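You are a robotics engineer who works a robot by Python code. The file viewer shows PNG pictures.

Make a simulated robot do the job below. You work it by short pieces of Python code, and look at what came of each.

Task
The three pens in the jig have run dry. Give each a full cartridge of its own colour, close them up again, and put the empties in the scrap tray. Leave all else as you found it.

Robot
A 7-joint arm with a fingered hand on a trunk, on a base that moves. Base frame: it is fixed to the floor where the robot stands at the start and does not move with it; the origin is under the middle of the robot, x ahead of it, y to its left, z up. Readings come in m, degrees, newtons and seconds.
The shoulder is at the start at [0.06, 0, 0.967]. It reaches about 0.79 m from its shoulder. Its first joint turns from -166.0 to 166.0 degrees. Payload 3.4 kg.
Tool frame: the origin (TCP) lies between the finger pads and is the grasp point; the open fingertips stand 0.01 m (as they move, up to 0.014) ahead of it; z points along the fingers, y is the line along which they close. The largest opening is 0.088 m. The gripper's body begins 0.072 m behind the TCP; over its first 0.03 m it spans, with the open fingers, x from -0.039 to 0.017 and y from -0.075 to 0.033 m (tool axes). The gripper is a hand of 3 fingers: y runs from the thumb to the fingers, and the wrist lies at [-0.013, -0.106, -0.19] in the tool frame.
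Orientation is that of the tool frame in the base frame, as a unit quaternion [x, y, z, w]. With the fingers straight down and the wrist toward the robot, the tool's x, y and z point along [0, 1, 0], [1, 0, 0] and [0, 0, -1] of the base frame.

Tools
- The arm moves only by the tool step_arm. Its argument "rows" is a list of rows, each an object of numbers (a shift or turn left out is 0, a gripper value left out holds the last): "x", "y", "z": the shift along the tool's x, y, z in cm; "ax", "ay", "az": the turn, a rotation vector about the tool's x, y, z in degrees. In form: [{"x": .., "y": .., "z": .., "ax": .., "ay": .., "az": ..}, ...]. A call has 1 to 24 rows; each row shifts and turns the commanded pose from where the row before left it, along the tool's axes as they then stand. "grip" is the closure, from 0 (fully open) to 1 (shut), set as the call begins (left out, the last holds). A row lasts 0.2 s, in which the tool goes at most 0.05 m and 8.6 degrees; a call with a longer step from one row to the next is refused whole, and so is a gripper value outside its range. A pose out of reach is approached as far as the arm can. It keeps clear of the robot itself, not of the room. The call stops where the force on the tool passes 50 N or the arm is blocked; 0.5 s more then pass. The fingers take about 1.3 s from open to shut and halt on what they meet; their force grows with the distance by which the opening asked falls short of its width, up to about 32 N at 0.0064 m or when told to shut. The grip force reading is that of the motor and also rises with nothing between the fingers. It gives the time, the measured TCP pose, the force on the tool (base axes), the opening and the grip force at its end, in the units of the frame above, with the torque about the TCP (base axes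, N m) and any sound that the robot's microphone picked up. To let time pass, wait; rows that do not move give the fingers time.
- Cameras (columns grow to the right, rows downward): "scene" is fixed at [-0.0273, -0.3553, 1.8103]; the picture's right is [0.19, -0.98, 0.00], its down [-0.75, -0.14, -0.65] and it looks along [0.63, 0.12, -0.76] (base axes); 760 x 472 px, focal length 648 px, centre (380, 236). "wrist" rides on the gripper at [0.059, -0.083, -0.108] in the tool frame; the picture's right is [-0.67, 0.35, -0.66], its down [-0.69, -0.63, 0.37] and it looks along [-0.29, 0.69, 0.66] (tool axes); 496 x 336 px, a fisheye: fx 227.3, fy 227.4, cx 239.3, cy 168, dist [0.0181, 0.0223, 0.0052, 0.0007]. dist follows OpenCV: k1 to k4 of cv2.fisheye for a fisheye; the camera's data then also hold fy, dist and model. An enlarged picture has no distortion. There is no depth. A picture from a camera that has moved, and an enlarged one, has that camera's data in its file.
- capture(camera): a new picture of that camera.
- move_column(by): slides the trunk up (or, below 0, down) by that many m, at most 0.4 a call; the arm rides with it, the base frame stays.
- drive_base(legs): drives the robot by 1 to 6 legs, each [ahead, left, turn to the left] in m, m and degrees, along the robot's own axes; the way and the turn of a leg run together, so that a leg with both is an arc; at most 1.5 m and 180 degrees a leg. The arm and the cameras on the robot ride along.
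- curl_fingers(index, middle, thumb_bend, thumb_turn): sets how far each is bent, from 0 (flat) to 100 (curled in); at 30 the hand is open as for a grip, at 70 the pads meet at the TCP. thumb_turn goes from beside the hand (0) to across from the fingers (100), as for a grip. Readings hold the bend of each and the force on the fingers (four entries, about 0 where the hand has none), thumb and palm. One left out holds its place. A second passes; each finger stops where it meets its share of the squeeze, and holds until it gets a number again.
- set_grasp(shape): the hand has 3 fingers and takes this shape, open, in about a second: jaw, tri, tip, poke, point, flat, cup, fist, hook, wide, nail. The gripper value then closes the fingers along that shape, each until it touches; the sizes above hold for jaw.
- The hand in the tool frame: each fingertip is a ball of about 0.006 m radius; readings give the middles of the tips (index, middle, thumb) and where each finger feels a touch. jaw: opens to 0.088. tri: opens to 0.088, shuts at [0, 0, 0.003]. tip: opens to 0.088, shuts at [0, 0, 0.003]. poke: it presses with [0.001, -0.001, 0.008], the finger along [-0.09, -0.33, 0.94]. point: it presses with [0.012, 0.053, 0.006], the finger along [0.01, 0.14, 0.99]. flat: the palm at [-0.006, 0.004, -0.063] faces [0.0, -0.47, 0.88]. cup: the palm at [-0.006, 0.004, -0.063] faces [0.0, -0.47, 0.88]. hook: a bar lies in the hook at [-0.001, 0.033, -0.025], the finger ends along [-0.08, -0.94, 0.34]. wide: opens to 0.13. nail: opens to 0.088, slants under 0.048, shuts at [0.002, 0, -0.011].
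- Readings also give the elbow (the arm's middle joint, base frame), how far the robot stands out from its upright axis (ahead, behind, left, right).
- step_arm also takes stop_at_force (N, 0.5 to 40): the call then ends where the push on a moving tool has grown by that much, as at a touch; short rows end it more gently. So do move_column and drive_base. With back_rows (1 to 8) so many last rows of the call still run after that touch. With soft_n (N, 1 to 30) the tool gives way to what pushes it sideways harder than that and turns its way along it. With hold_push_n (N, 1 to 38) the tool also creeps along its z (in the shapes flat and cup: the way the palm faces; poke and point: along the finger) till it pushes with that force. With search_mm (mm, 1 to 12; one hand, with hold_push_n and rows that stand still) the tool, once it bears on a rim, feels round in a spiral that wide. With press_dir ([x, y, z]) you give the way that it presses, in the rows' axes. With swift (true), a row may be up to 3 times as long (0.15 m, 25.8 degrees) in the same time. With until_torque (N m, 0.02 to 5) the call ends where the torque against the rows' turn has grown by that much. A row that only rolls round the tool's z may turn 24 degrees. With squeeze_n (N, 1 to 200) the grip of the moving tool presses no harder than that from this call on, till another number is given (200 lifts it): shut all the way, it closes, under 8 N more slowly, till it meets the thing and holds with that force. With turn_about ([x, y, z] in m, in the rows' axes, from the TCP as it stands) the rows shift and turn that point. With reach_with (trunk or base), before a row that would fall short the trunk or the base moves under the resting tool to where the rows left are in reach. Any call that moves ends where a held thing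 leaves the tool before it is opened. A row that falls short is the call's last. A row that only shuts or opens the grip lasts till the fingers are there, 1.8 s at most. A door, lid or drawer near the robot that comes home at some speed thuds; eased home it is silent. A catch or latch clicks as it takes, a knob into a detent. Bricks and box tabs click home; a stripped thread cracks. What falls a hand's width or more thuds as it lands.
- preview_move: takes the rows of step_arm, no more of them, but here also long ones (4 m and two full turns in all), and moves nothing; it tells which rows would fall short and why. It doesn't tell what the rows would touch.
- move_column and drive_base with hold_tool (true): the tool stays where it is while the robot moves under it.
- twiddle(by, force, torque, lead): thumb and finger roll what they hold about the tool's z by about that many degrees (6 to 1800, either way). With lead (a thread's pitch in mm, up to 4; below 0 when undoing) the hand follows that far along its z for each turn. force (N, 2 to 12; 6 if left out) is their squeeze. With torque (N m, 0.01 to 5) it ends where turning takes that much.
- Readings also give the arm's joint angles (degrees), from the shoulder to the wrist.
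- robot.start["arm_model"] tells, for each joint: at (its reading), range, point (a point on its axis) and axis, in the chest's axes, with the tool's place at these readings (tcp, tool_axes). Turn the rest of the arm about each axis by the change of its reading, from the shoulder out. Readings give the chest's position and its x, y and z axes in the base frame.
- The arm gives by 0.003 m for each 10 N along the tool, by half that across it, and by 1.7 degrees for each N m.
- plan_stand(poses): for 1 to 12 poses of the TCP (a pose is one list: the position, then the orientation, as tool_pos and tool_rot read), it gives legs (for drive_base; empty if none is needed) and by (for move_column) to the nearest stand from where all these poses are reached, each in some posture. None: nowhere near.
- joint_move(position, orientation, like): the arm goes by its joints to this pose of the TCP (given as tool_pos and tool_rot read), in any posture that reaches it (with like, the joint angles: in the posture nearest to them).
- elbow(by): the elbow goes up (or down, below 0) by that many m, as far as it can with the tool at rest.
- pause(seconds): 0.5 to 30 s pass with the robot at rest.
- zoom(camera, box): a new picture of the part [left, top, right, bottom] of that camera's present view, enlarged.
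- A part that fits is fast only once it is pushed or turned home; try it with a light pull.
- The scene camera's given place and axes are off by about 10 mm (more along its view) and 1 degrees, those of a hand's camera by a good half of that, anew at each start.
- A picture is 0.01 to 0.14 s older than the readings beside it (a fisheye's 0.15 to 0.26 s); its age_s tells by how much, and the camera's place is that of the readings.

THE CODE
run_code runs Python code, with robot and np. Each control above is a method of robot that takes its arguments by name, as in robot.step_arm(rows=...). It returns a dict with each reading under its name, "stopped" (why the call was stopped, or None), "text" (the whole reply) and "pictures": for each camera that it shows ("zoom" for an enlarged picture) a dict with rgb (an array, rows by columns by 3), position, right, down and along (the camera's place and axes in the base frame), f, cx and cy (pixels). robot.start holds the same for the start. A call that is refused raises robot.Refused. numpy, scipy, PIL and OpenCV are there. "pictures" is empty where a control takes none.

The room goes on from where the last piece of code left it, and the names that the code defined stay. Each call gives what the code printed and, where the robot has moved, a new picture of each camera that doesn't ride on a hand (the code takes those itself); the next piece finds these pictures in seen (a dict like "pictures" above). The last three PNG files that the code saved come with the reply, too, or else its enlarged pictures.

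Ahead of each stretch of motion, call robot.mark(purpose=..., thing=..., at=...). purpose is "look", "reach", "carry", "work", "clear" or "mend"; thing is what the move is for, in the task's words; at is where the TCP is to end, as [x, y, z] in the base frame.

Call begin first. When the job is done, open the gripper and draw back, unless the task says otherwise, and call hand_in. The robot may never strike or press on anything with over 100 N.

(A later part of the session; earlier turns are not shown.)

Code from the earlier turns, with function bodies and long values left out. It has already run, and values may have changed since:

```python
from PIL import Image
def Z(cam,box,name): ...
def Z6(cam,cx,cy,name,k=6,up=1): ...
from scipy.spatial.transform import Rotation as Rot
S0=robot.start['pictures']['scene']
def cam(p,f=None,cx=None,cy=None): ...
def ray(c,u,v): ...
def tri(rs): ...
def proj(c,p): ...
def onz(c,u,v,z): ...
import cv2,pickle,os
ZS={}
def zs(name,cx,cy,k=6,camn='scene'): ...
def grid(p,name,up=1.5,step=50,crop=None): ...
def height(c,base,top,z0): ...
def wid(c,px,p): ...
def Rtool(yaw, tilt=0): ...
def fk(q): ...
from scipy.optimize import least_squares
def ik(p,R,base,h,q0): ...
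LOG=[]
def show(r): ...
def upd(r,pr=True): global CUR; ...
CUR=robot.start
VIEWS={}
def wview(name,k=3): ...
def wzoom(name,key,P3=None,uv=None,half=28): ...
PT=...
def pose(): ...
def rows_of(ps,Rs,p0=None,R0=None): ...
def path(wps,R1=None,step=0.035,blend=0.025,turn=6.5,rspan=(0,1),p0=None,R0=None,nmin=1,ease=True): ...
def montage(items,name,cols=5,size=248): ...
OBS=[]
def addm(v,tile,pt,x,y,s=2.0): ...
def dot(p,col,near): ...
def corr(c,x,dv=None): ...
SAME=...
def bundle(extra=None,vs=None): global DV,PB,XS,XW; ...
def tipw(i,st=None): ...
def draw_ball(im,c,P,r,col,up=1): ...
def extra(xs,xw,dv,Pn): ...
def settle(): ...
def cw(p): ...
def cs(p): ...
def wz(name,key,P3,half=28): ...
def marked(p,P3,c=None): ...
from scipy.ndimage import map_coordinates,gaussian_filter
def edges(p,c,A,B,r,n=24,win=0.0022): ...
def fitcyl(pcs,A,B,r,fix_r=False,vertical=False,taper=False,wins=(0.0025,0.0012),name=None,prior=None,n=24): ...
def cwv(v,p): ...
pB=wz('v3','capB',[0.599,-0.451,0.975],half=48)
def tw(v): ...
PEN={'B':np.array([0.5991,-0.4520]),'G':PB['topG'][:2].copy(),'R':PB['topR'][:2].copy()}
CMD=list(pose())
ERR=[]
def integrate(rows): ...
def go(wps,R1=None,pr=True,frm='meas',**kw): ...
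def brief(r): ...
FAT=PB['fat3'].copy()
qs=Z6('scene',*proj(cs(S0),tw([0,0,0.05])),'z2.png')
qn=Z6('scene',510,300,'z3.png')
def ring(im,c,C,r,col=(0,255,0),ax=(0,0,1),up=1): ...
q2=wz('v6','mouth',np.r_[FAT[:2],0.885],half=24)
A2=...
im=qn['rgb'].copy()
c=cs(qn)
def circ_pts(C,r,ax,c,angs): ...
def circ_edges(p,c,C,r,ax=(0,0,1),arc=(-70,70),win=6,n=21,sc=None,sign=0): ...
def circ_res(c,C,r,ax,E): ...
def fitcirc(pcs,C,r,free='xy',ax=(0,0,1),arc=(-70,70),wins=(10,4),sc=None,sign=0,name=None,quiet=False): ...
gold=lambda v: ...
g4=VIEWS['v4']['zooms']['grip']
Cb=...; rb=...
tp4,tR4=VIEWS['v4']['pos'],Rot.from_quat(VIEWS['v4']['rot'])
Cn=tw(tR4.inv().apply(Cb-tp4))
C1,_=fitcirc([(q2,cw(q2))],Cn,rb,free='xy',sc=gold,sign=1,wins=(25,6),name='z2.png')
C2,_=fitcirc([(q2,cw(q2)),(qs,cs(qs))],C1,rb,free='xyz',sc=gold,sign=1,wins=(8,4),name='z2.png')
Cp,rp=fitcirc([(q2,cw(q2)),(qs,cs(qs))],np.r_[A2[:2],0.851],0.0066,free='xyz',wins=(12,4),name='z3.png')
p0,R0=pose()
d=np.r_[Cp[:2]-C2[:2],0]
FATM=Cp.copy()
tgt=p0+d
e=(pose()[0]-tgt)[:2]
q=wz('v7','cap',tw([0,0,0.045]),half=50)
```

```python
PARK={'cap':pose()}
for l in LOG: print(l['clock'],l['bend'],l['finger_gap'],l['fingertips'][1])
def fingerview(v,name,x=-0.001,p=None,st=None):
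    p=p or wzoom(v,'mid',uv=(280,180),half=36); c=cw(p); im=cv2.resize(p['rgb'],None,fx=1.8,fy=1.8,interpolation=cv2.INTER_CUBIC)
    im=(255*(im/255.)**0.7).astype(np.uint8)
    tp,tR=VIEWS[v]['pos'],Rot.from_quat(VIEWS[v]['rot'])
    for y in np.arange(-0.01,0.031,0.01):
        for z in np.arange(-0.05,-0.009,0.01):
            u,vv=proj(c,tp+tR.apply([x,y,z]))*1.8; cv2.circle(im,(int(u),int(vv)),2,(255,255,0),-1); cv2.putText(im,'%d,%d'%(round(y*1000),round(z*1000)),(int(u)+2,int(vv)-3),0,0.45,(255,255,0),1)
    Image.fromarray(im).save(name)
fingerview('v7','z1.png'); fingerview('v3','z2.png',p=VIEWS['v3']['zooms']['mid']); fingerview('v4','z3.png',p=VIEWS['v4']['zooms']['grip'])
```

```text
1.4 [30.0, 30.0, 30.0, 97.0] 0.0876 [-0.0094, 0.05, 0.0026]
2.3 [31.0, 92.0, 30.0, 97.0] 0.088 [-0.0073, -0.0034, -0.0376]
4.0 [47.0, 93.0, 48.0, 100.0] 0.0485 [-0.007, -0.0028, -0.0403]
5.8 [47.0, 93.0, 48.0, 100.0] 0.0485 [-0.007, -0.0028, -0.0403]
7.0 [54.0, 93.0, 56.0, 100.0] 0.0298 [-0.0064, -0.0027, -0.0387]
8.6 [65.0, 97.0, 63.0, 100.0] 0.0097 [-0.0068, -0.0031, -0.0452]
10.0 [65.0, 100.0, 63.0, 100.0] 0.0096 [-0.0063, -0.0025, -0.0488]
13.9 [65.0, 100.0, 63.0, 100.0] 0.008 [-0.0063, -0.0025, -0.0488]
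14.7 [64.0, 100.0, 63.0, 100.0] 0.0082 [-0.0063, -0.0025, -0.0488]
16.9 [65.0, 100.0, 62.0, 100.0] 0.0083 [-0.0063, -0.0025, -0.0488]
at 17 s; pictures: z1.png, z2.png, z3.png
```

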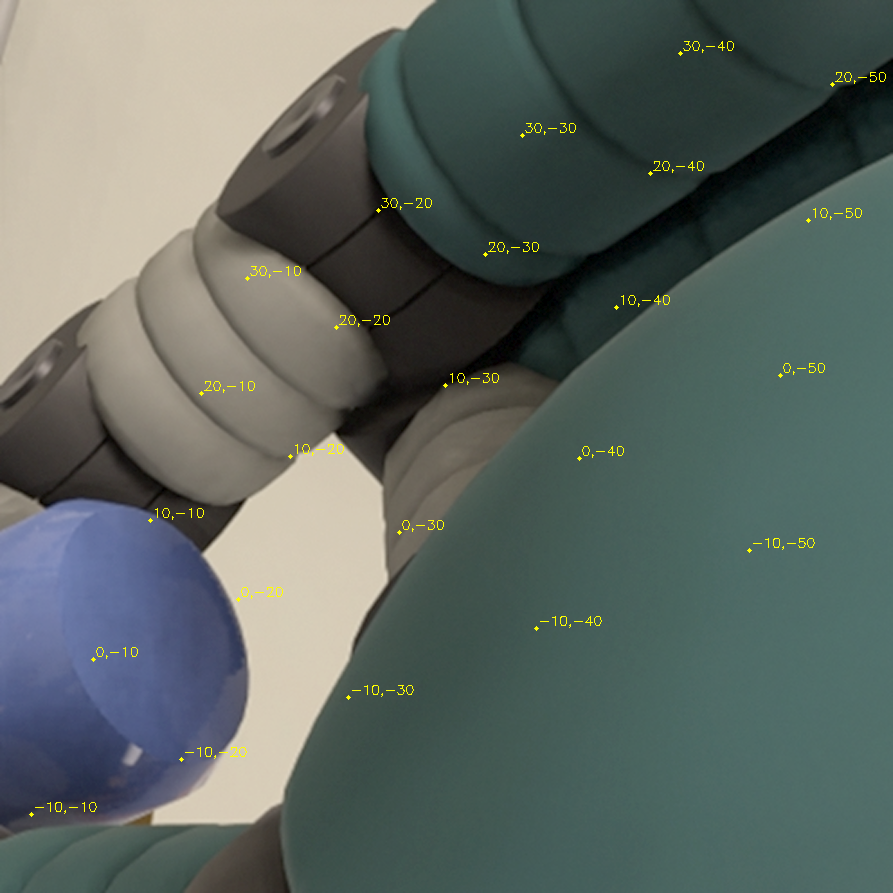

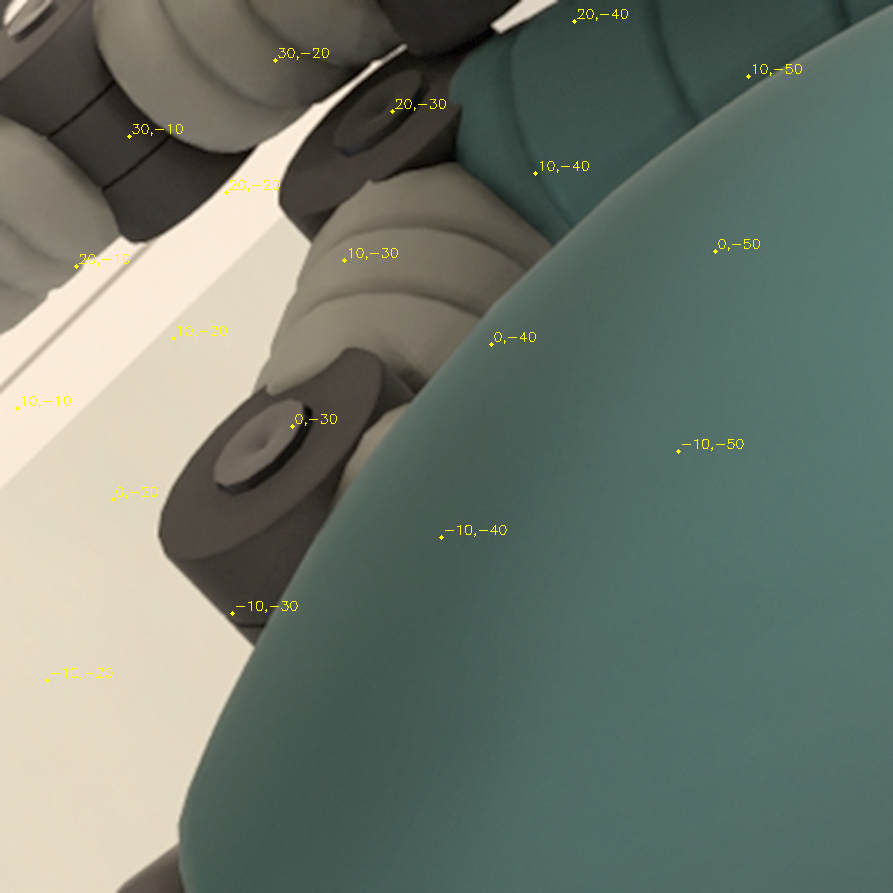

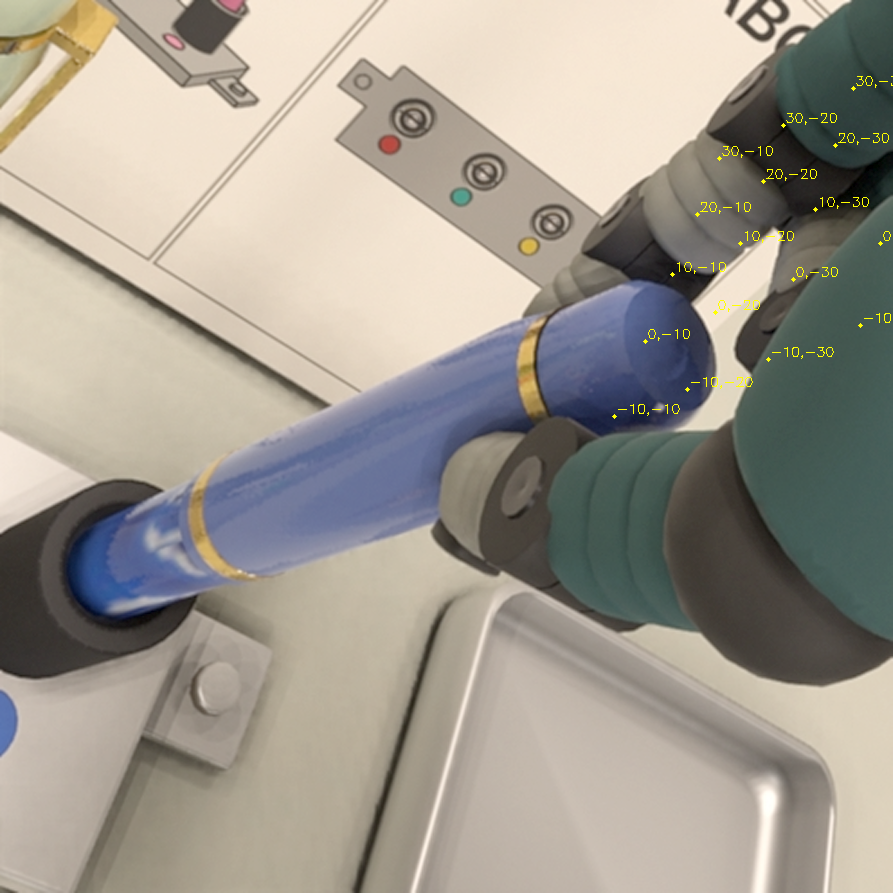

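```python
def go(wps,R1=None,pr=True,frm='meas',**kw):
    pk={k:kw.pop(k) for k in ['step','blend','turn','rspan','nmin','ease'] if k in kw}
    tail=kw.pop('tail',0); head=kw.pop('head',0)
    if frm=='cmd': pk.update(p0=CMD[0],R0=CMD[1])
    rows=[{}]*head+path(wps,R1,**pk)+[{}]*tail; assert len(rows)<=24,len(rows)
    r=upd(robot.step_arm(rows=rows,**kw),False); integrate(rows)
    p,R=pose(); e=(p-CMD[0])*1000; er=(R*CMD[1].inv()).as_rotvec(degrees=True); ERR.append(np.r_[e,er])
    if r['stopped'] or 'hold_push_n' in kw or 'soft_n' in kw: CMD[0],CMD[1]=p,R
    if pr:
        brief(r); print('  rows',len(rows),'target err',np.round((p-np.array(wps[-1]))*1000,1),'rot',None if R1 is None else np.round((R*R1.inv()).as_rotvec(degrees=True),2),'| vs cmd',np.round(e,1),np.round(er,2))
    return r
YS=-45
p0,R0=pose()
robot.mark(purpose='clear',thing="the blue pen's cap",at=[p0[0],p0[1],0.975])
r=upd(robot.step_arm(rows=[{}],grip=0.64),False); brief(r)
robot.mark(purpose='reach',thing="the blue pen's grip section",at=[*PEN['B'],0.974])
r=go([[p0[0],p0[1],0.99],[PEN['B'][0]-0.02,PEN['B'][1]-0.017,1.035],[*PEN['B'],1.03],[*PEN['B'],0.997]],Rtool(YS),blend=[0.025,0.02,0.012],rspan=(0.15,0.85),step=0.032)
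settle()
p=wview('v8'); q=wz('v8','sec',np.r_[PEN['B'],0.975],half=56); Image.fromarray(q['rgb']).resize((900,900),Image.LANCZOS).save('z1.png')
qs=Z6('scene',510,295,'z2.png'); print(r['bend'])
```

```text
{'clock': 18.5, 'tool_pos': [0.4405, -0.5831, 0.9279], 'wrist_force': [-0.6, 0.5, 0.1], 'mean force': [0.12, 0.02, 0.45], 'finger_gap': 0.0324, 'finger forces': [0.0, 0.0, 0.0, 0.0, 0.0, 0.0], 'fingertips': [[0.0003, 0.0224, 0.0027], [-0.0064, -0.0029, -0.04], [0.0004, -0.0231, 0.0021]], 'joint angles': [37.2, 35.7, -40.4, 76.6, 56.3, 54.1, -62.4]}
{'clock': 21.2, 'tool_pos': [0.5986, -0.4517, 0.9977], 'wrist_force': [0.7, -0.3, -0.4], 'finger_gap': 0.0322, 'finger forces': [0.0, 0.1, 0.1, 0.0, 0.0, 0.0], 'fingertips': [[0.0003, 0.0224, 0.0027], [-0.0064, -0.0029, -0.04], [0.0004, -0.0231, 0.0021]], 'joint angles': [2.1, 35.8, -54.2, 69.2, 33.7, 51.4, -8.6]}
  rows 11 target err [-0.5  0.3  0.7] rot [ 0.13 -0.32  0.28] | vs cmd [-0.8  0.2 -0. ] [ 0.07 -0.22  0.28]
[55.0, 93.0, 55.0, 100.0]
at 21 s; pictures: scene, z1.png, z2.png
```

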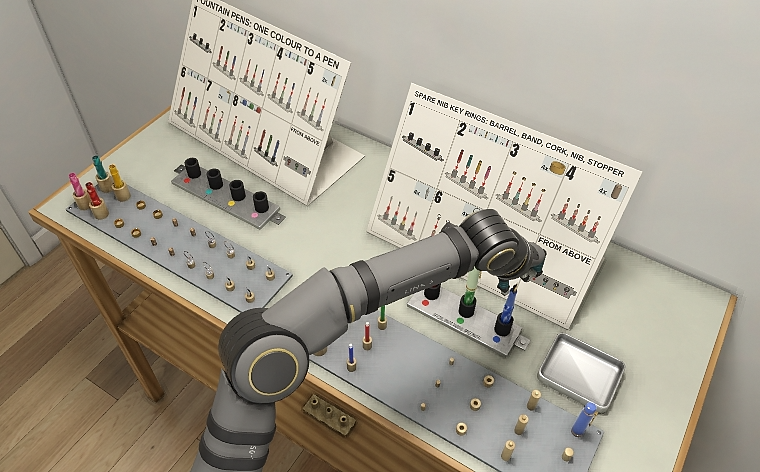

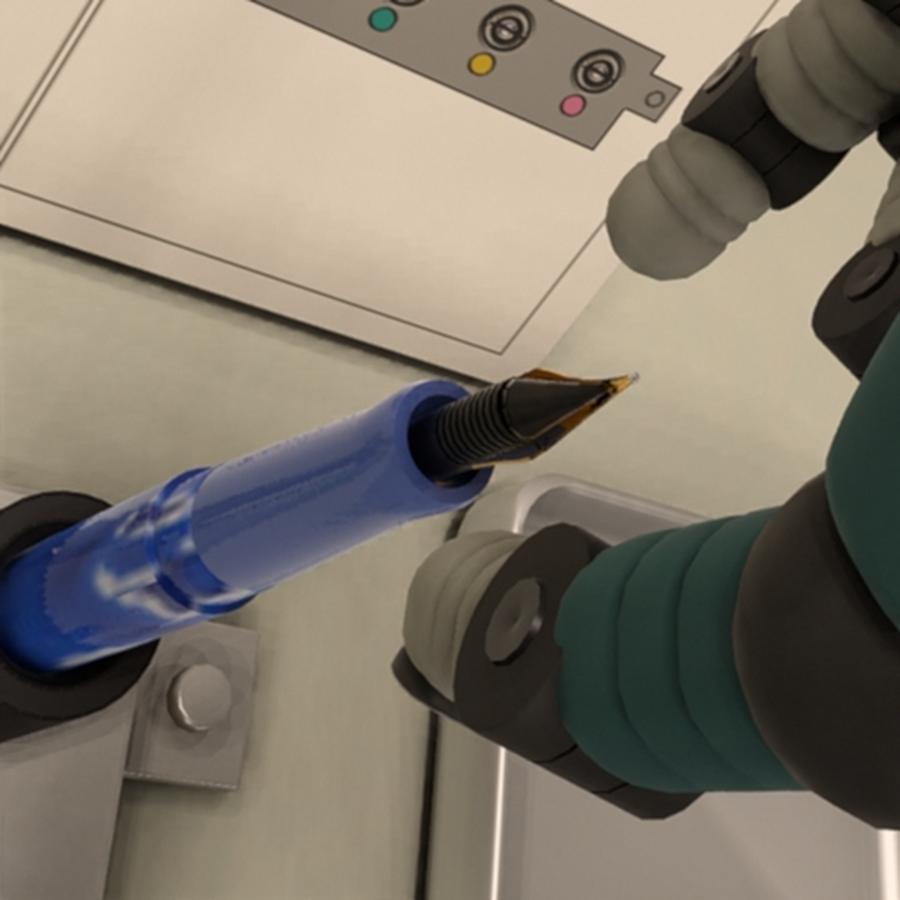

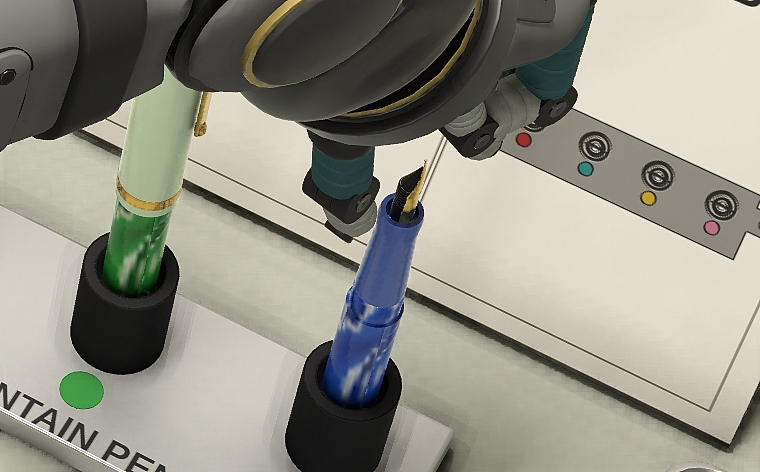

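```python
k=496/900
nib,_=tri([ray(cw(q),637*k,376*k),ray(cs(qs),426,160)]); print('nib tip',nib,_)
top,_=tri([ray(cw(q),446*k,440*k),ray(cs(qs),404,210)]); print('sec top',top,_)
th,_=tri([ray(cw(q),478*k,602*k),ray(cs(qs),354,212)]); print('thumb',th,_,tipw(2))
A,B,rr=fitcyl([(q,cw(q)),(qs,cs(qs))],np.r_[PEN['B'],0.94],np.r_[PEN['B'],0.964],(0.0068,0.0056),taper=True,name='z1.png')
im=q['rgb'].copy(); ims=cv2.resize(qs['rgb'],None,fx=1,fy=1).copy()
for i in range(3): draw_ball(im,cw(q),tipw(i),0.006,(0,255,0)); draw_ball(ims,cs(qs),tipw(i),0.006,(0,255,0))
Image.fromarray(im).resize((800,800),Image.LANCZOS).save('z2.png'); Image.fromarray(ims[60:300,280:600]).resize((1120,840),Image.LANCZOS).save('z3.png')
tp,tR=pose(); print('axis in tool',tR.inv().apply(B-tp),'nib',tR.inv().apply(nib-tp))
```

```text
nib tip [ 0.5979 -0.4537  0.9978] [0.0015, 0.0015]
sec top [ 0.5988 -0.4518  0.9735] [0.0016, 0.0016]
thumb [ 0.5829 -0.4372  0.9912] [0.001, 0.001] [ 0.5825 -0.4352  0.9955]
fit [ 0.598  -0.4521  0.94  ] [ 0.5979 -0.4518  0.964 ] dia mm [13.1421 11.2577] n 96 inl 64 tilt [-0.2605  0.7375]
axis in tool [-0.0007 -0.0005  0.0337] nib [-0.0019  0.001  -0.0001]
at 21 s; pictures: z1.png, z2.png, z3.png
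```

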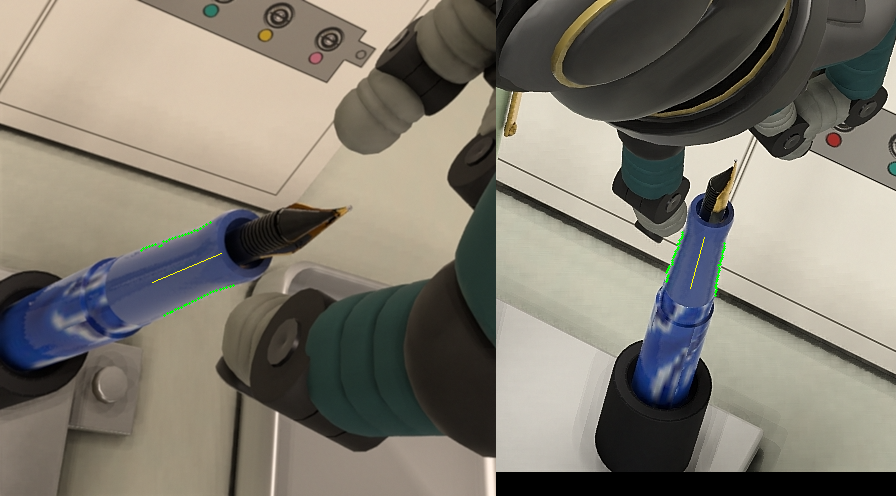

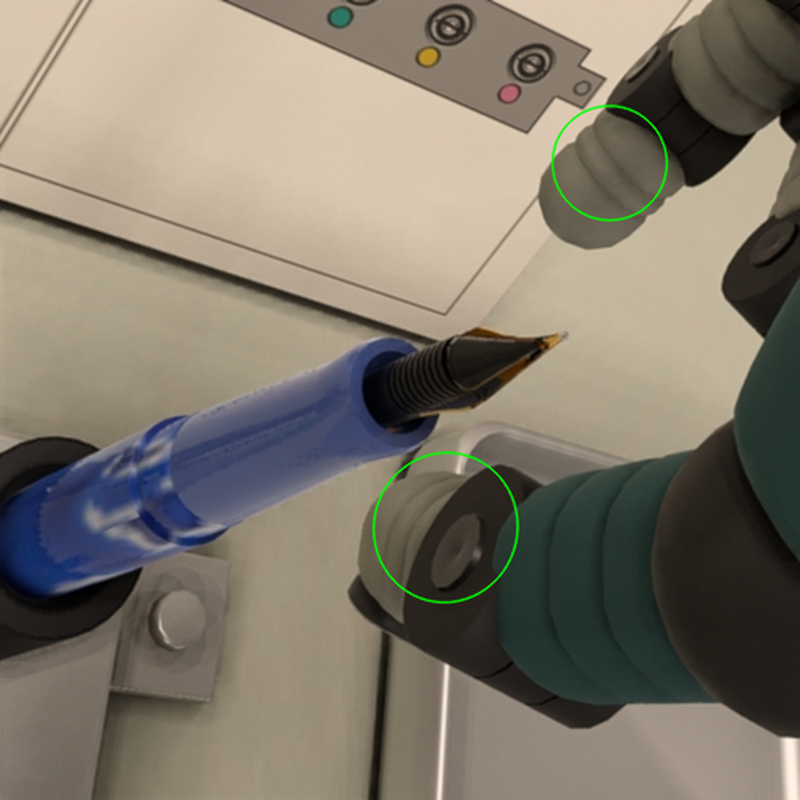

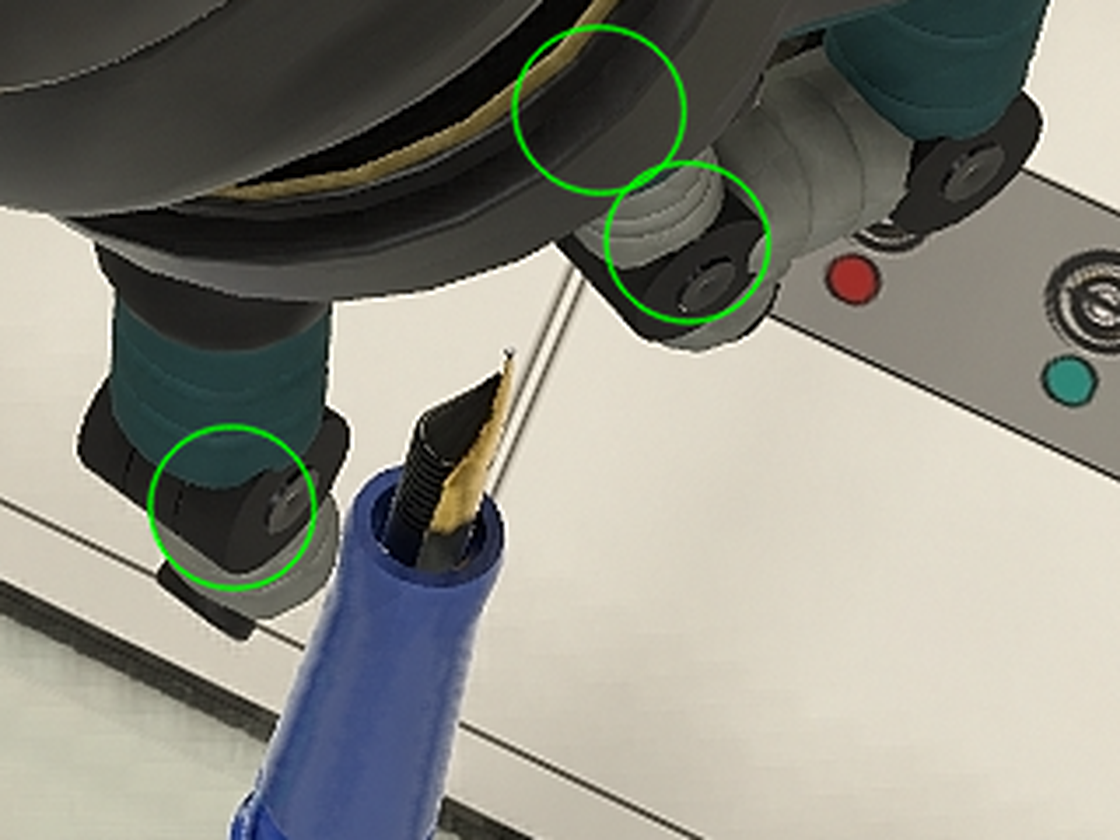

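```python
for v,V in VIEWS.items():
    tR=Rot.from_quat(V['rot']); out=[]
    for p in [V['full']]+list(V['zooms'].values())[-1:]:
        out.append((np.round(tR.inv().apply(p['position']-V['pos'])*1000,1),np.round(tR.inv().apply(p['along']),3)))
    print(v,out)
r=robot.capture(camera='wrist'); print(r.keys()); print(r['text'])
```

```text
v0 [(array([  57.7,  -83.1, -109. ]), array([-0.285,  0.696,  0.66 ])), (array([  57.7,  -83.1, -109. ]), array([-0.285,  0.696,  0.66 ]))]
v1 [(array([  57.7,  -83.6, -108. ]), array([-0.284,  0.695,  0.66 ])), (array([  57.7,  -83.6, -108. ]), array([-0.284,  0.695,  0.66 ]))]
v2 [(array([  59.6,  -82.7, -109.1]), array([-0.288,  0.694,  0.66 ])), (array([  59.6,  -82.7, -109.1]), array([-0.288,  0.694,  0.66 ]))]
v3 [(array([  58.1,  -83. , -108. ]), array([-0.286,  0.695,  0.66 ])), (array([  58.1,  -83. , -108. ]), array([-0.286,  0.695,  0.66 ]))]
v4 [(array([  58.1,  -85.3, -106.7]), array([-0.284,  0.696,  0.66 ])), (array([  58.1,  -85.3, -106.7]), array([-0.284,  0.696,  0.66 ]))]
v5 [(array([  58.4,  -83.4, -107.9]), array([-0.285,  0.695,  0.661])), (array([  58.4,  -83.4, -107.9]), array([-0.285,  0.695,  0.661]))]
v6 [(array([  59.9,  -82.5, -106.7]), array([-0.286,  0.696,  0.659])), (array([  59.9,  -82.5, -106.7]), array([-0.286,  0.696,  0.659]))]
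v7 [(array([  58.9,  -84.9, -107.3]), array([-0.286,  0.696,  0.659])), (array([  58.9,  -84.9, -107.3]), array([-0.286,  0.696,  0.659]))]
v8 [(array([  58.8,  -84. , -106.5]), array([-0.287,  0.694,  0.66 ])), (array([  58.8,  -84. , -106.5]), array([-0.287,  0.694,  0.66 ]))]
dict_keys(['stopped', 'text', 'taken', 'pictures'])
taken
at 21 s; pictures: none, as the robot has not moved
```

```python
for i in range(2):
    r=robot.pause(seconds=0.5); p=robot.capture(camera='wrist')['pictures']['wrist']
    tR=Rot.from_quat(r['tool_rot']); print(r['tool_pos'],r['tool_rot'],p['position'],np.round(tR.inv().apply(p['position']-r['tool_pos'])*1000,1),r['fingertips'],r['joint angles'],r['chest position'])
print(CUR['tool_pos'],CUR['tool_rot'],q['position'],CUR['chest position'])
def fkw(st):
    t,R,_=fk(st['joint angles']); M=np.array(st['chest axes']).T
    return np.array(st['chest position'])+M@t
for l in LOG: print(l['clock'],np.round((fkw(l)-l['tool_pos'])*1000,1),l['chest position'])
```

```text
[0.5986, -0.4518, 0.9979] [0.923, 0.385, 0.003, 0.0] [ 0.5796 -0.351   1.1044] [  58.8  -84.2 -106.4] [[0.0003, 0.0224, 0.0027], [-0.0064, -0.0029, -0.04], [0.0004, -0.0231, 0.0021]] [2.1, 35.7, -54.2, 69.2, 33.8, 51.4, -8.6] [0.0794, -0.1188, 0.9654]
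[0.5985, -0.4518, 0.9979] [0.923, 0.385, 0.003, 0.0] [ 0.5795 -0.3511  1.1045] [  58.8  -84.1 -106.5] [[0.0003, 0.0224, 0.0027], [-0.0064, -0.0029, -0.04], [0.0004, -0.0231, 0.0021]] [2.1, 35.7, -54.2, 69.2, 33.8, 51.4, -8.6] [0.0794, -0.1188, 0.9654]
[0.5986, -0.4517, 0.9977] [0.923, 0.385, 0.003, 0.0] [ 0.5797 -0.351   1.1043] [0.0794, -0.1188, 0.9654]
1.4 [ 0.9 -0.2  0.5] [0.0778, -0.1187, 0.9665]
2.3 [2.  1.1 0.5] [0.0786, -0.119, 0.9667]
4.0 [ 1.1 -0.1  0.7] [0.0789, -0.119, 0.9667]
5.8 [ 1.6 -0.1  0.9] [0.0798, -0.1191, 0.9667]
7.0 [-0.3  0.2 -2.3] [0.0791, -0.119, 0.9652]
8.6 [ 0.3  0.9 -2.2] [0.0793, -0.1193, 0.9651]
10.0 [ 0.7 -0.1 -1. ] [0.0791, -0.119, 0.9652]
13.9 [ 1.5 -0.5 -1.2] [0.0786, -0.1197, 0.966]
14.7 [ 2.  -0.2  0.4] [0.0787, -0.1197, 0.966]
16.9 [ 0.3  0.3 -0.8] [0.0785, -0.1196, 0.966]
18.5 [ 0.   0.2 -0.7] [0.0786, -0.1197, 0.966]
21.2 [ 0.8  0.2 -2.1] [0.0794, -0.1188, 0.9654]
at 22 s; pictures: scene
```

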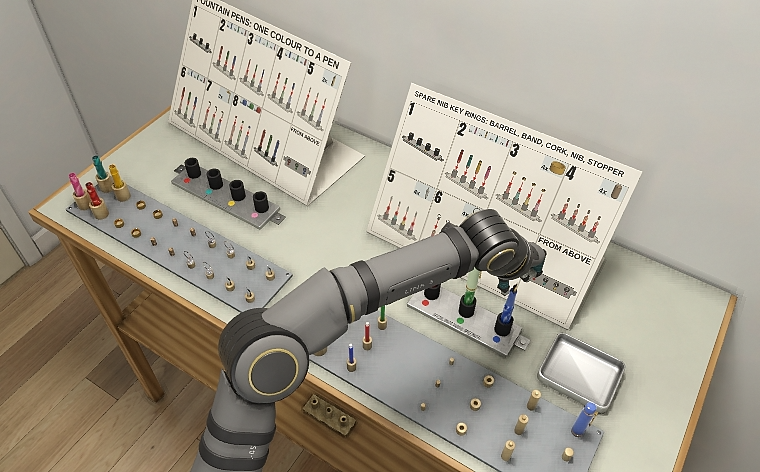

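```python
MP=np.array([0.0587,-0.0834,-0.1077])
def Mof(c):
    U,_,Vt=np.linalg.svd(np.c_[c['right'],c['down'],c['along']]); return Rot.from_matrix(U@Vt)
MR=Rot.concatenate([Rot.from_quat(V['rot']).inv()*Mof(V['full']) for V in VIEWS.values()]).mean()
print('rot scatter',np.std([(Rot.from_quat(V['rot']).inv()*Mof(V['full'])*MR.inv()).as_rotvec(degrees=True) for V in VIEWS.values()],axis=0))
def fused(V):
    Rc=Mof(V['full'])*MR.inv(); R=Rot.concatenate([Rc,Rot.from_quat(V['rot'])]).mean()
    return (V['pos']+V['full']['position']-R.apply(MP))/2,R
def camat(c,p,R,xw):
    d=dict(c); d['position']=p+R.apply(MP+MR.apply(xw[:3])); d['right'],d['down'],d['along']=(R*MR*Rot.from_rotvec(xw[3:])).as_matrix().T; return d
for k in ['rdot','gdot','bdot','peg3','nib3']:
    uv=proj(cw(VIEWS['v8']['full']),PB[k]); print(k,uv)
    if k.endswith('dot') and 8<uv[0]<488 and 8<uv[1]<328:
        p=wz('v8',k,PB[k]); c,a=dot(p,k[0],proj(cw(p),PB[k])); OBS.append(('v8',cam(p),k,c[0],c[1],1.0)); print(c,a,proj(cw(p),PB[k]))
kk=496/900; q8=VIEWS['v8']['zooms']['sec']
PT['nibB']=list(nib); PT['secB']=list(top); PT['fat3b']=list(FATM); PT['band6']=list(C2)
OBS+= [('v8',cam(q8),'nibB',637*kk,376*kk,1.0),('s',cam(qs),'nibB',425.5,160.5,1.0),('v8',cam(q8),'secB',446*kk,440*kk,2.0),('s',cam(qs),'secB',404,210,1.2)]
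# fingertip sightings: view, picture, place in the tool frame, pixel
TIPS=[('v2',cam(VIEWS['v2']['zooms']['tip0']),[0.0,0.0303,0.003],267,188),('v2',cam(VIEWS['v2']['zooms']['tip2']),[0.0002,-0.0305,0.003],280,205),
      ('v8',cam(q8),[0.0003,0.0222,0.003],668*kk,219*kk),('v8',cam(q8),[0.0003,-0.0225,0.0025],480*kk,608*kk)]
STIPS=[('v8',cam(qs),[0.0003,-0.0225,0.0025],354,213)]
def bundle():
    global XS,XW,PB,TV
    names=sorted({o[2] for o in OBS}); views=sorted({o[0] for o in OBS}-{'s'}); F={v:fused(VIEWS[v]) for v in views}; nv=len(views)
    def un(x): return x[:6],x[6:12],{v:(F[v][0]+x[12+6*i:15+6*i],Rot.from_rotvec(x[15+6*i:18+6*i])*F[v][1]) for i,v in enumerate(views)},{n:x[12+6*nv+3*i:15+6*nv+3*i] for i,n in enumerate(names)}
    def f(x):
        xs,xw,T,Pn=un(x); r=[]; E={v:camat({},*T[v],xw) for v in views}; E['s']={k:v for k,v in corr(cam(S0),xs).items() if k in('position','right','down','along')}
        for v,c,pt,u,vv,s in OBS: r+=list((proj({**c,**E[v]},Pn[pt])-[u,vv])/s)
        for v,c,t,u,vv in TIPS: r+=list((proj({**c,**E[v]},T[v][0]+T[v][1].apply(t))-[u,vv])/(c['f']/0.15*0.0005))
        for v,c,t,u,vv in STIPS: r+=list((proj({**c,**E['s']},T[v][0]+T[v][1].apply(t))-[u,vv])/2.5)
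        r+=list(xs/np.r_[.007,.007,.012,[.012]*3])+list(xw/np.r_[[.004]*3,[.007]*3])
        for i,v in enumerate(views): r+=list(x[12+6*i:18+6*i]/np.r_[[.002,.002,.0006] if v=='v1' else [.0006]*3,[.0015]*3])
        for g in SAME:
            for a,b in zip(g,g[1:]): r.append((Pn[a][2]-Pn[b][2])/0.0002)
        r+=list((Pn['secB'][:2]-Pn['topB'][:2])/0.0003)
        return np.array(r)
    x0=np.r_[XS,XW,np.zeros(6*nv),np.concatenate([PB.get(n,PT.get(n)) for n in names])]
    s=least_squares(f,x0,loss='soft_l1',x_scale=0.001); XS,XW,TV,PB=un(s.x)
    sd=np.sqrt(np.diag(np.linalg.inv(s.jac.T@s.jac)))
    print('cost',s.cost,len(s.fun)); print('scene',XS[:3]*1000,np.degrees(XS[3:])); print('wrist',XW[:3]*1000,np.degrees(XW[3:]),'sd',sd[6:9]*1000)
    for i,v in enumerate(views): print(v,TV[v][0],np.round(s.x[12+6*i:15+6*i]*1000,1),np.round(np.degrees(s.x[15+6*i:18+6*i]),2),'vs reading',np.round((TV[v][0]-VIEWS[v]['pos'])*1000,1),'vs cam',np.round((TV[v][0]+TV[v][1].apply(MP)-VIEWS[v]['full']['position'])*1000,1))
    for i,n in enumerate(names): print(n,PB[n],np.round(sd[12+6*nv+3*i:15+6*nv+3*i]*1000,1))
    rr=s.fun[:2*(len(OBS)+len(TIPS)+len(STIPS))].reshape(-1,2); print('worst',[(OBS[i][0],OBS[i][2],np.round(rr[i],1)) for i in np.argsort(-np.abs(rr[:len(OBS)]).max(1))[:5]],'tips',np.round(rr[len(OBS):],1).tolist())
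bundle()
```

```text
rot scatter [0.057  0.0535 0.0662]
rdot [ 18.7488 216.7572]
[192.8026 242.5308] 6494 [208.5675 233.8665]
gdot [ 88.7697 239.5171]
[264.9346 235.9636] 6654 [276.9333 224.9974]
bdot [154.2716 255.7516]
[256.5646 237.2148] 6714 [267.6312 224.6304]
peg3 [103.2167 331.9041]
nib3 [171.4408 336.014 ]
cost 29.324429892591276 222
scene [ -8.6497   1.5706 -18.2077] [ 0.226   0.1306 -1.1724]
wrist [-0.9648  2.7308  4.6201] [-0.161   0.0607  0.8134] sd [0.4674 0.4457 1.0596]
v0 [ 0.1806 -0.3269  1.0307] [ 0.1 -0.   0.5] [-0.03 -0.14 -0.  ] vs reading [ 0.3 -0.5  1.1] vs cam [-0.3  0.5 -0.4]
v1 [ 0.2621 -0.4494  1.0301] [ 2.3 -3.6 -0.9] [ 0.08  0.1  -0.07] vs reading [ 2.1 -4.  -0.7] vs cam [ 2.7 -3.2 -0.8]
v2 [ 0.4318 -0.4482  1.0567] [-0.5 -0.1 -0.1] [ 0.01 -0.01 -0.01] vs reading [-0.1  0.2  0.6] vs cam [-0.9 -0.3 -0.8]
v3 [ 0.598  -0.4512  1.0415] [-0.1  0.7  0.3] [-0.02 -0.02  0.03] vs reading [-0.   0.4  0.4] vs cam [-0.2  1.1  0.1]
v8 [ 0.5986 -0.4517  0.997 ] [ 0.2 -0.3 -0.1] [-0.01  0.04  0.01] vs reading [ 0.   0.  -0.7] vs cam [ 0.5 -0.6  0.6]
bdot [ 0.5779 -0.4417  0.8611] [0.7 0.8 1. ]
cartB [ 0.4733 -0.2104  0.9321] [1.1 1.  1.1]
cartG [ 0.5638 -0.2437  0.9321] [1.  1.  1.1]
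cartR [ 0.5186 -0.2271  0.9321] [1.  1.  1.1]
fat1 [ 0.3484 -0.547   0.8805] [0.8 0.9 1.2]
fat2 [ 0.3932 -0.5632  0.8805] [0.8 0.8 1.2]
fat3 [ 0.438  -0.5802  0.8805] [0.9 0.9 1.2]
gdot [ 0.6025 -0.3759  0.861 ] [0.8 0.9 1. ]
nib1 [ 0.4021 -0.4017  0.8706] [0.8 0.8 1. ]
nib2 [ 0.4474 -0.4187  0.8706] [0.7 0.8 1. ]
nib3 [ 0.4923 -0.4351  0.8706] [0.7 0.8 1. ]
nibB [ 0.5984 -0.4518  1.001 ] [0.6 0.8 0.9]
peg1 [ 0.4265 -0.3379  0.8713] [0.8 0.8 1. ]
peg2 [ 0.4717 -0.3548  0.8712] [0.8 0.8 1. ]
peg3 [ 0.5167 -0.3717  0.8712] [0.8 0.8 0.9]
rdot [ 0.627  -0.3101  0.861 ] [0.9 1.  1. ]
secB [ 0.5994 -0.4499  0.9769] [0.7 0.9 1.1]
topB [ 0.5994 -0.4499  1.0217] [0.7 0.8 1. ]
topG [ 0.6243 -0.3841  1.0217] [0.8 0.9 1. ]
topR [ 0.6486 -0.3183  1.0216] [1.2 1.  1. ]
worst [('v3', 'nib3', array([ 1.8, -0.5])), ('s', 'secB', array([-1.4,  0.6])), ('v2', 'nib1', array([1.3, 0.4])), ('s', 'topG', array([ 0.6, -1.2])), ('v1', 'topG', array([0.3, 1.1]))] tips [[0.0, 0.4], [0.4, -0.6], [-1.0, -0.5], [-0.0, 1.2], [0.3, -0.2]]
at 22 s; pictures: 138_zoom.png, 139_zoom.png, 140_zoom.png
```

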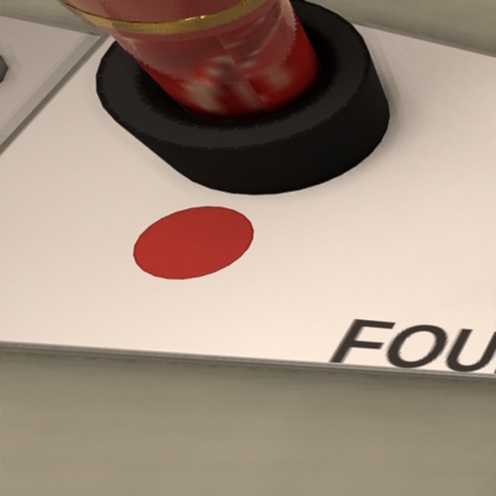

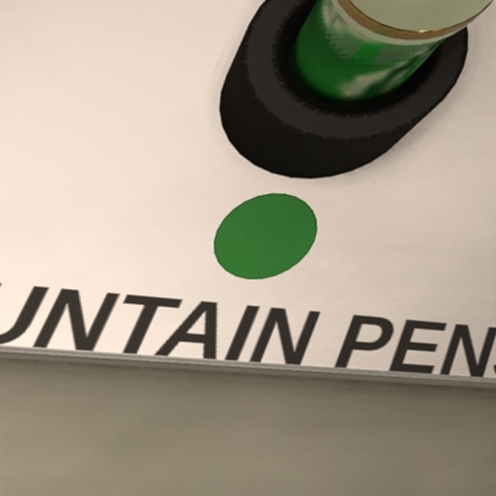

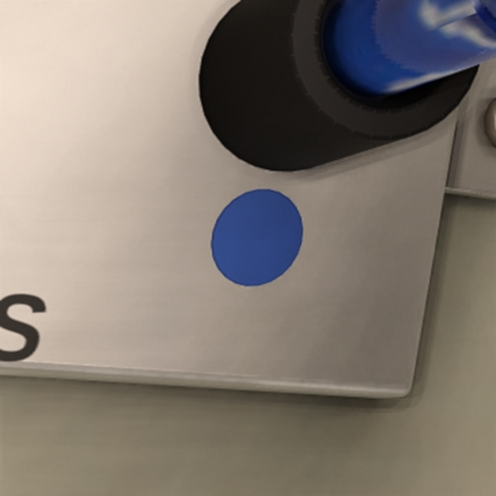

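```python
STIPS.append(('v8',cam(qs),[0.0003,0.0222,0.003],479,137))
bundle()
def cv_(v,p):
    T=TV[v] if v in TV else fused(VIEWS[v]); return camat(cam(p),*T,XW)
tp,tR=TV['v8']; im=q8['rgb'].copy(); ims=cv2.resize(qs['rgb'][60:300,280:600],None,fx=3.5,fy=3.5,interpolation=cv2.INTER_CUBIC)
c=cs(qs); c['cx']-=280; c['cy']-=60
for t in [[0.0003,0.0222,0.003],[0.0003,-0.0225,0.0025]]:
    draw_ball(im,cv_('v8',q8),tp+tR.apply(t),0.006,(0,255,0)); draw_ball(ims,c,tp+tR.apply(t),0.006,(0,255,0),up=3.5)
ring(im,cv_('v8',q8),PB['secB'],0.0057); ring(ims,c,PB['secB'],0.0057,up=3.5)
Image.fromarray(im).resize((800,800),Image.LANCZOS).save('z2.png'); Image.fromarray(ims).save('z3.png')
print('axis in tool',tR.inv().apply(PB['secB']-tp),'nib',tR.inv().apply(PB['nibB']-tp))
```

```text
cost 29.855031347047543 224
scene [ -8.4815   1.6937 -17.9001] [ 0.2296  0.1436 -1.1444]
wrist [-0.9938  2.7803  5.0542] [-0.1753  0.0741  0.8359] sd [0.4621 0.4334 0.9432]
v0 [ 0.1806 -0.3269  1.0307] [ 0.1 -0.   0.5] [-0.02 -0.14 -0.  ] vs reading [ 0.3 -0.5  1.1] vs cam [-0.3  0.5 -0.4]
v1 [ 0.262  -0.4494  1.03  ] [ 2.1 -3.6 -0.9] [ 0.08  0.11 -0.07] vs reading [ 2.  -4.  -0.8] vs cam [ 2.5 -3.2 -0.8]
v2 [ 0.4317 -0.4482  1.0567] [-0.6 -0.1 -0.1] [ 0.01 -0.   -0.01] vs reading [-0.2  0.2  0.6] vs cam [-1.  -0.3 -0.8]
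v3 [ 0.5979 -0.4513  1.0415] [-0.1  0.7  0.3] [-0.02 -0.02  0.03] vs reading [-0.1  0.3  0.4] vs cam [-0.2  1.   0.1]
v8 [ 0.5987 -0.4517  0.997 ] [ 0.3 -0.3 -0. ] [-0.01  0.04  0.01] vs reading [ 0.1 -0.  -0.7] vs cam [ 0.6 -0.6  0.6]
bdot [ 0.578  -0.442   0.8607] [0.7 0.8 0.9]
cartB [ 0.4736 -0.2106  0.9318] [1.  0.9 1. ]
cartG [ 0.564  -0.2441  0.9318] [1.  0.9 1. ]
cartR [ 0.5188 -0.2274  0.9318] [1.  0.9 1. ]
fat1 [ 0.3485 -0.5472  0.8801] [0.8 0.9 1.1]
fat2 [ 0.3933 -0.5634  0.8801] [0.8 0.8 1.1]
fat3 [ 0.4381 -0.5804  0.8802] [0.9 0.9 1.2]
gdot [ 0.6027 -0.3762  0.8607] [0.8 0.8 0.9]
nib1 [ 0.4023 -0.402   0.8702] [0.7 0.7 0.9]
nib2 [ 0.4475 -0.419   0.8703] [0.7 0.7 0.9]
nib3 [ 0.4925 -0.4354  0.8703] [0.7 0.7 0.9]
nibB [ 0.5986 -0.4522  1.0007] [0.6 0.8 0.8]
peg1 [ 0.4266 -0.3381  0.8709] [0.8 0.8 0.9]
peg2 [ 0.4718 -0.355   0.8709] [0.8 0.8 0.9]
peg3 [ 0.5169 -0.372   0.8709] [0.7 0.8 0.9]
rdot [ 0.6273 -0.3104  0.8607] [0.9 1.  0.9]
secB [ 0.5995 -0.4503  0.9765] [0.7 0.8 1. ]
topB [ 0.5995 -0.4502  1.0213] [0.7 0.8 0.9]
topG [ 0.6245 -0.3845  1.0213] [0.8 0.8 0.9]
topR [ 0.6488 -0.3187  1.0213] [1.2 0.9 0.9]
worst [('v3', 'nib3', array([ 1.8, -0.5])), ('s', 'secB', array([-1.4,  0.6])), ('v2', 'nib1', array([1.3, 0.4])), ('s', 'topG', array([ 0.6, -1.2])), ('v1', 'topG', array([0.3, 1.1]))] tips [[0.1, 0.3], [0.4, -0.4], [-0.9, -0.6], [-0.1, 1.3], [-0.2, -0.5], [0.8, 0.3]]
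axis in tool [ 0.0015 -0.0004  0.0205] nib [-0.0004  0.0002 -0.0036]
at 22 s; pictures: z2.png, z3.png
```

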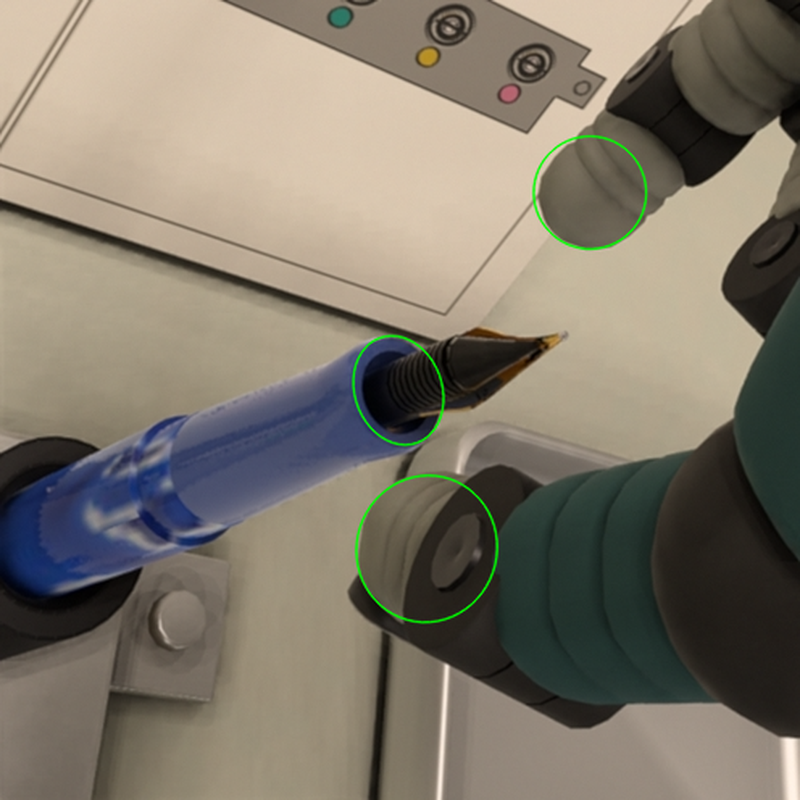

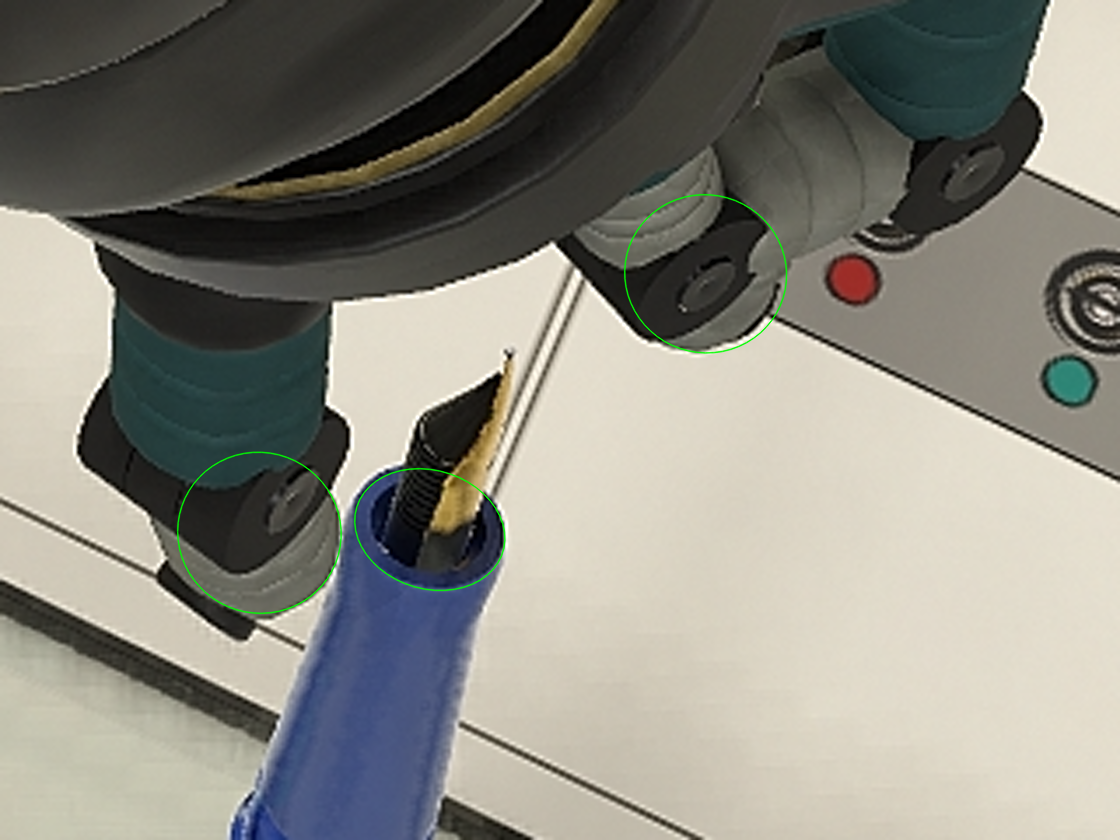

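```python
PEN={'B':PB['topB'][:2].copy(),'G':PB['topG'][:2].copy(),'R':PB['topR'][:2].copy()}
CMD[0],CMD[1]=TV['v8'][0].copy(),TV['v8'][1]; VAR=np.full(3,0.3**2)
def filt(r,loose=None):
    global VAR
    VAR=VAR+0.15**2
    if loose is not None: VAR=VAR+np.array(loose,float)**2
    p,R=pose(); K=VAR/(VAR+0.65**2); e=(p-CMD[0])*1000; er=(R*CMD[1].inv()).as_rotvec()
    CMD[0]=CMD[0]+K*(p-CMD[0]); VAR=VAR*(1-K); CMD[1]=Rot.from_rotvec(er*(0.2 if np.linalg.norm(er)<0.015 else 1))*CMD[1]
    return e,np.degrees(er)
def go(wps,R1=None,pr=True,**kw):
    pk={k:kw.pop(k) for k in ['step','blend','turn','rspan','nmin','ease'] if k in kw}
    tail=kw.pop('tail',0); head=kw.pop('head',0)
    rows=[{}]*head+path(wps,R1,p0=CMD[0],R0=CMD[1],**pk)+[{}]*tail; assert len(rows)<=24,len(rows)
    r=upd(robot.step_arm(rows=rows,**kw),False); integrate(rows)
    loose=None
    if r['stopped'] or 'hold_push_n' in kw or 'soft_n' in kw:
        loose=[0,0,50] if np.linalg.norm((pose()[0]-CMD[0])[:2])<0.003 and 'search_mm' not in kw else [50,50,50]
    e,er=filt(r,loose)
    if pr: brief(r); print('  rows',len(rows),'est',CMD[0],'reading-cmd',np.round(e,1),np.round(er,2))
    return r
def still(n=1,**kw):
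    r=upd(robot.step_arm(rows=[{}]*n,**kw),False); brief(r); return r
def tw(v): return CMD[0]+CMD[1].apply(v)
def wview(name):
    p=robot.capture(camera='wrist')['pictures']['wrist']
    V=VIEWS[name]=dict(full=p,pos=np.array(CUR['tool_pos']),rot=np.array(CUR['tool_rot']),zooms={})
    f=fused(V); TV[name]=((f[0]+CMD[0])/2,f[1]); return p
def wz(name,key,P3,half=28): return wzoom(name,key,uv=proj(cv_(name,VIEWS[name]['full']),P3),half=half)
def sz(P3,name='tmp.png',k=6): return Z6('scene',*proj(cs(S0),P3),name,k=k)
def both(v,P3,half=50,name='z1.png',crop=300,up=2):
    settle(); wview(v); q=wz(v,'a',P3,half=half); s=sz(P3); os.remove('tmp.png')
    u,vv=proj(cs(s),P3); x0=int(np.clip(u-crop/2,0,760-crop)); y0=int(np.clip(vv-crop*0.6,0,472-crop*1.2))
    a=cv2.resize(q['rgb'],(720,720),interpolation=cv2.INTER_CUBIC); b=cv2.resize(s['rgb'][y0:y0+int(crop*1.2),x0:x0+crop],(600,720),interpolation=cv2.INTER_CUBIC)
    Image.fromarray(np.hstack([a,b])).save(name); VIEWS[v]['scene']=s; VIEWS[v]['crop']=(x0,y0,600/crop); return q,s
PINCH=np.array([0.0006,-0.0002,0])
def over(xy,z,R): return np.r_[xy[:2],z]-R.apply(PINCH)
ZSEC=0.9755
t=over(PEN['B'],ZSEC,Rtool(YS))
robot.mark(purpose='reach',thing="the blue pen's grip section",at=list(t))
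r=go([t],Rtool(YS),grip=0.75,step=0.005,ease=False,stop_at_force=2.5)
print(r['bend'])
q,s=both('v9',tw([0,0,0.005]))
```

```text
{'clock': 23.8, 'tool_pos': [0.5995, -0.4512, 0.977], 'wrist_force': [-1.4, 0.0, 0.3], 'finger_gap': 0.0216, 'finger forces': [0.0, 0.1, 0.0, 0.0, 0.0, 0.0], 'fingertips': [[0.0001, 0.0166, 0.0029], [-0.0064, -0.0029, -0.04], [-0.0007, -0.0167, 0.0018]], 'joint angles': [1.0, 36.0, -53.7, 72.9, 33.9, 47.7, -8.7]}
  rows 5 est [ 0.5993 -0.4509  0.9758] reading-cmd [ 0.3 -0.4  1.5] [ 0.18 -0.42 -0.08]
[59.0, 93.0, 60.0, 100.0]
at 24 s; pictures: scene, z1.png
```

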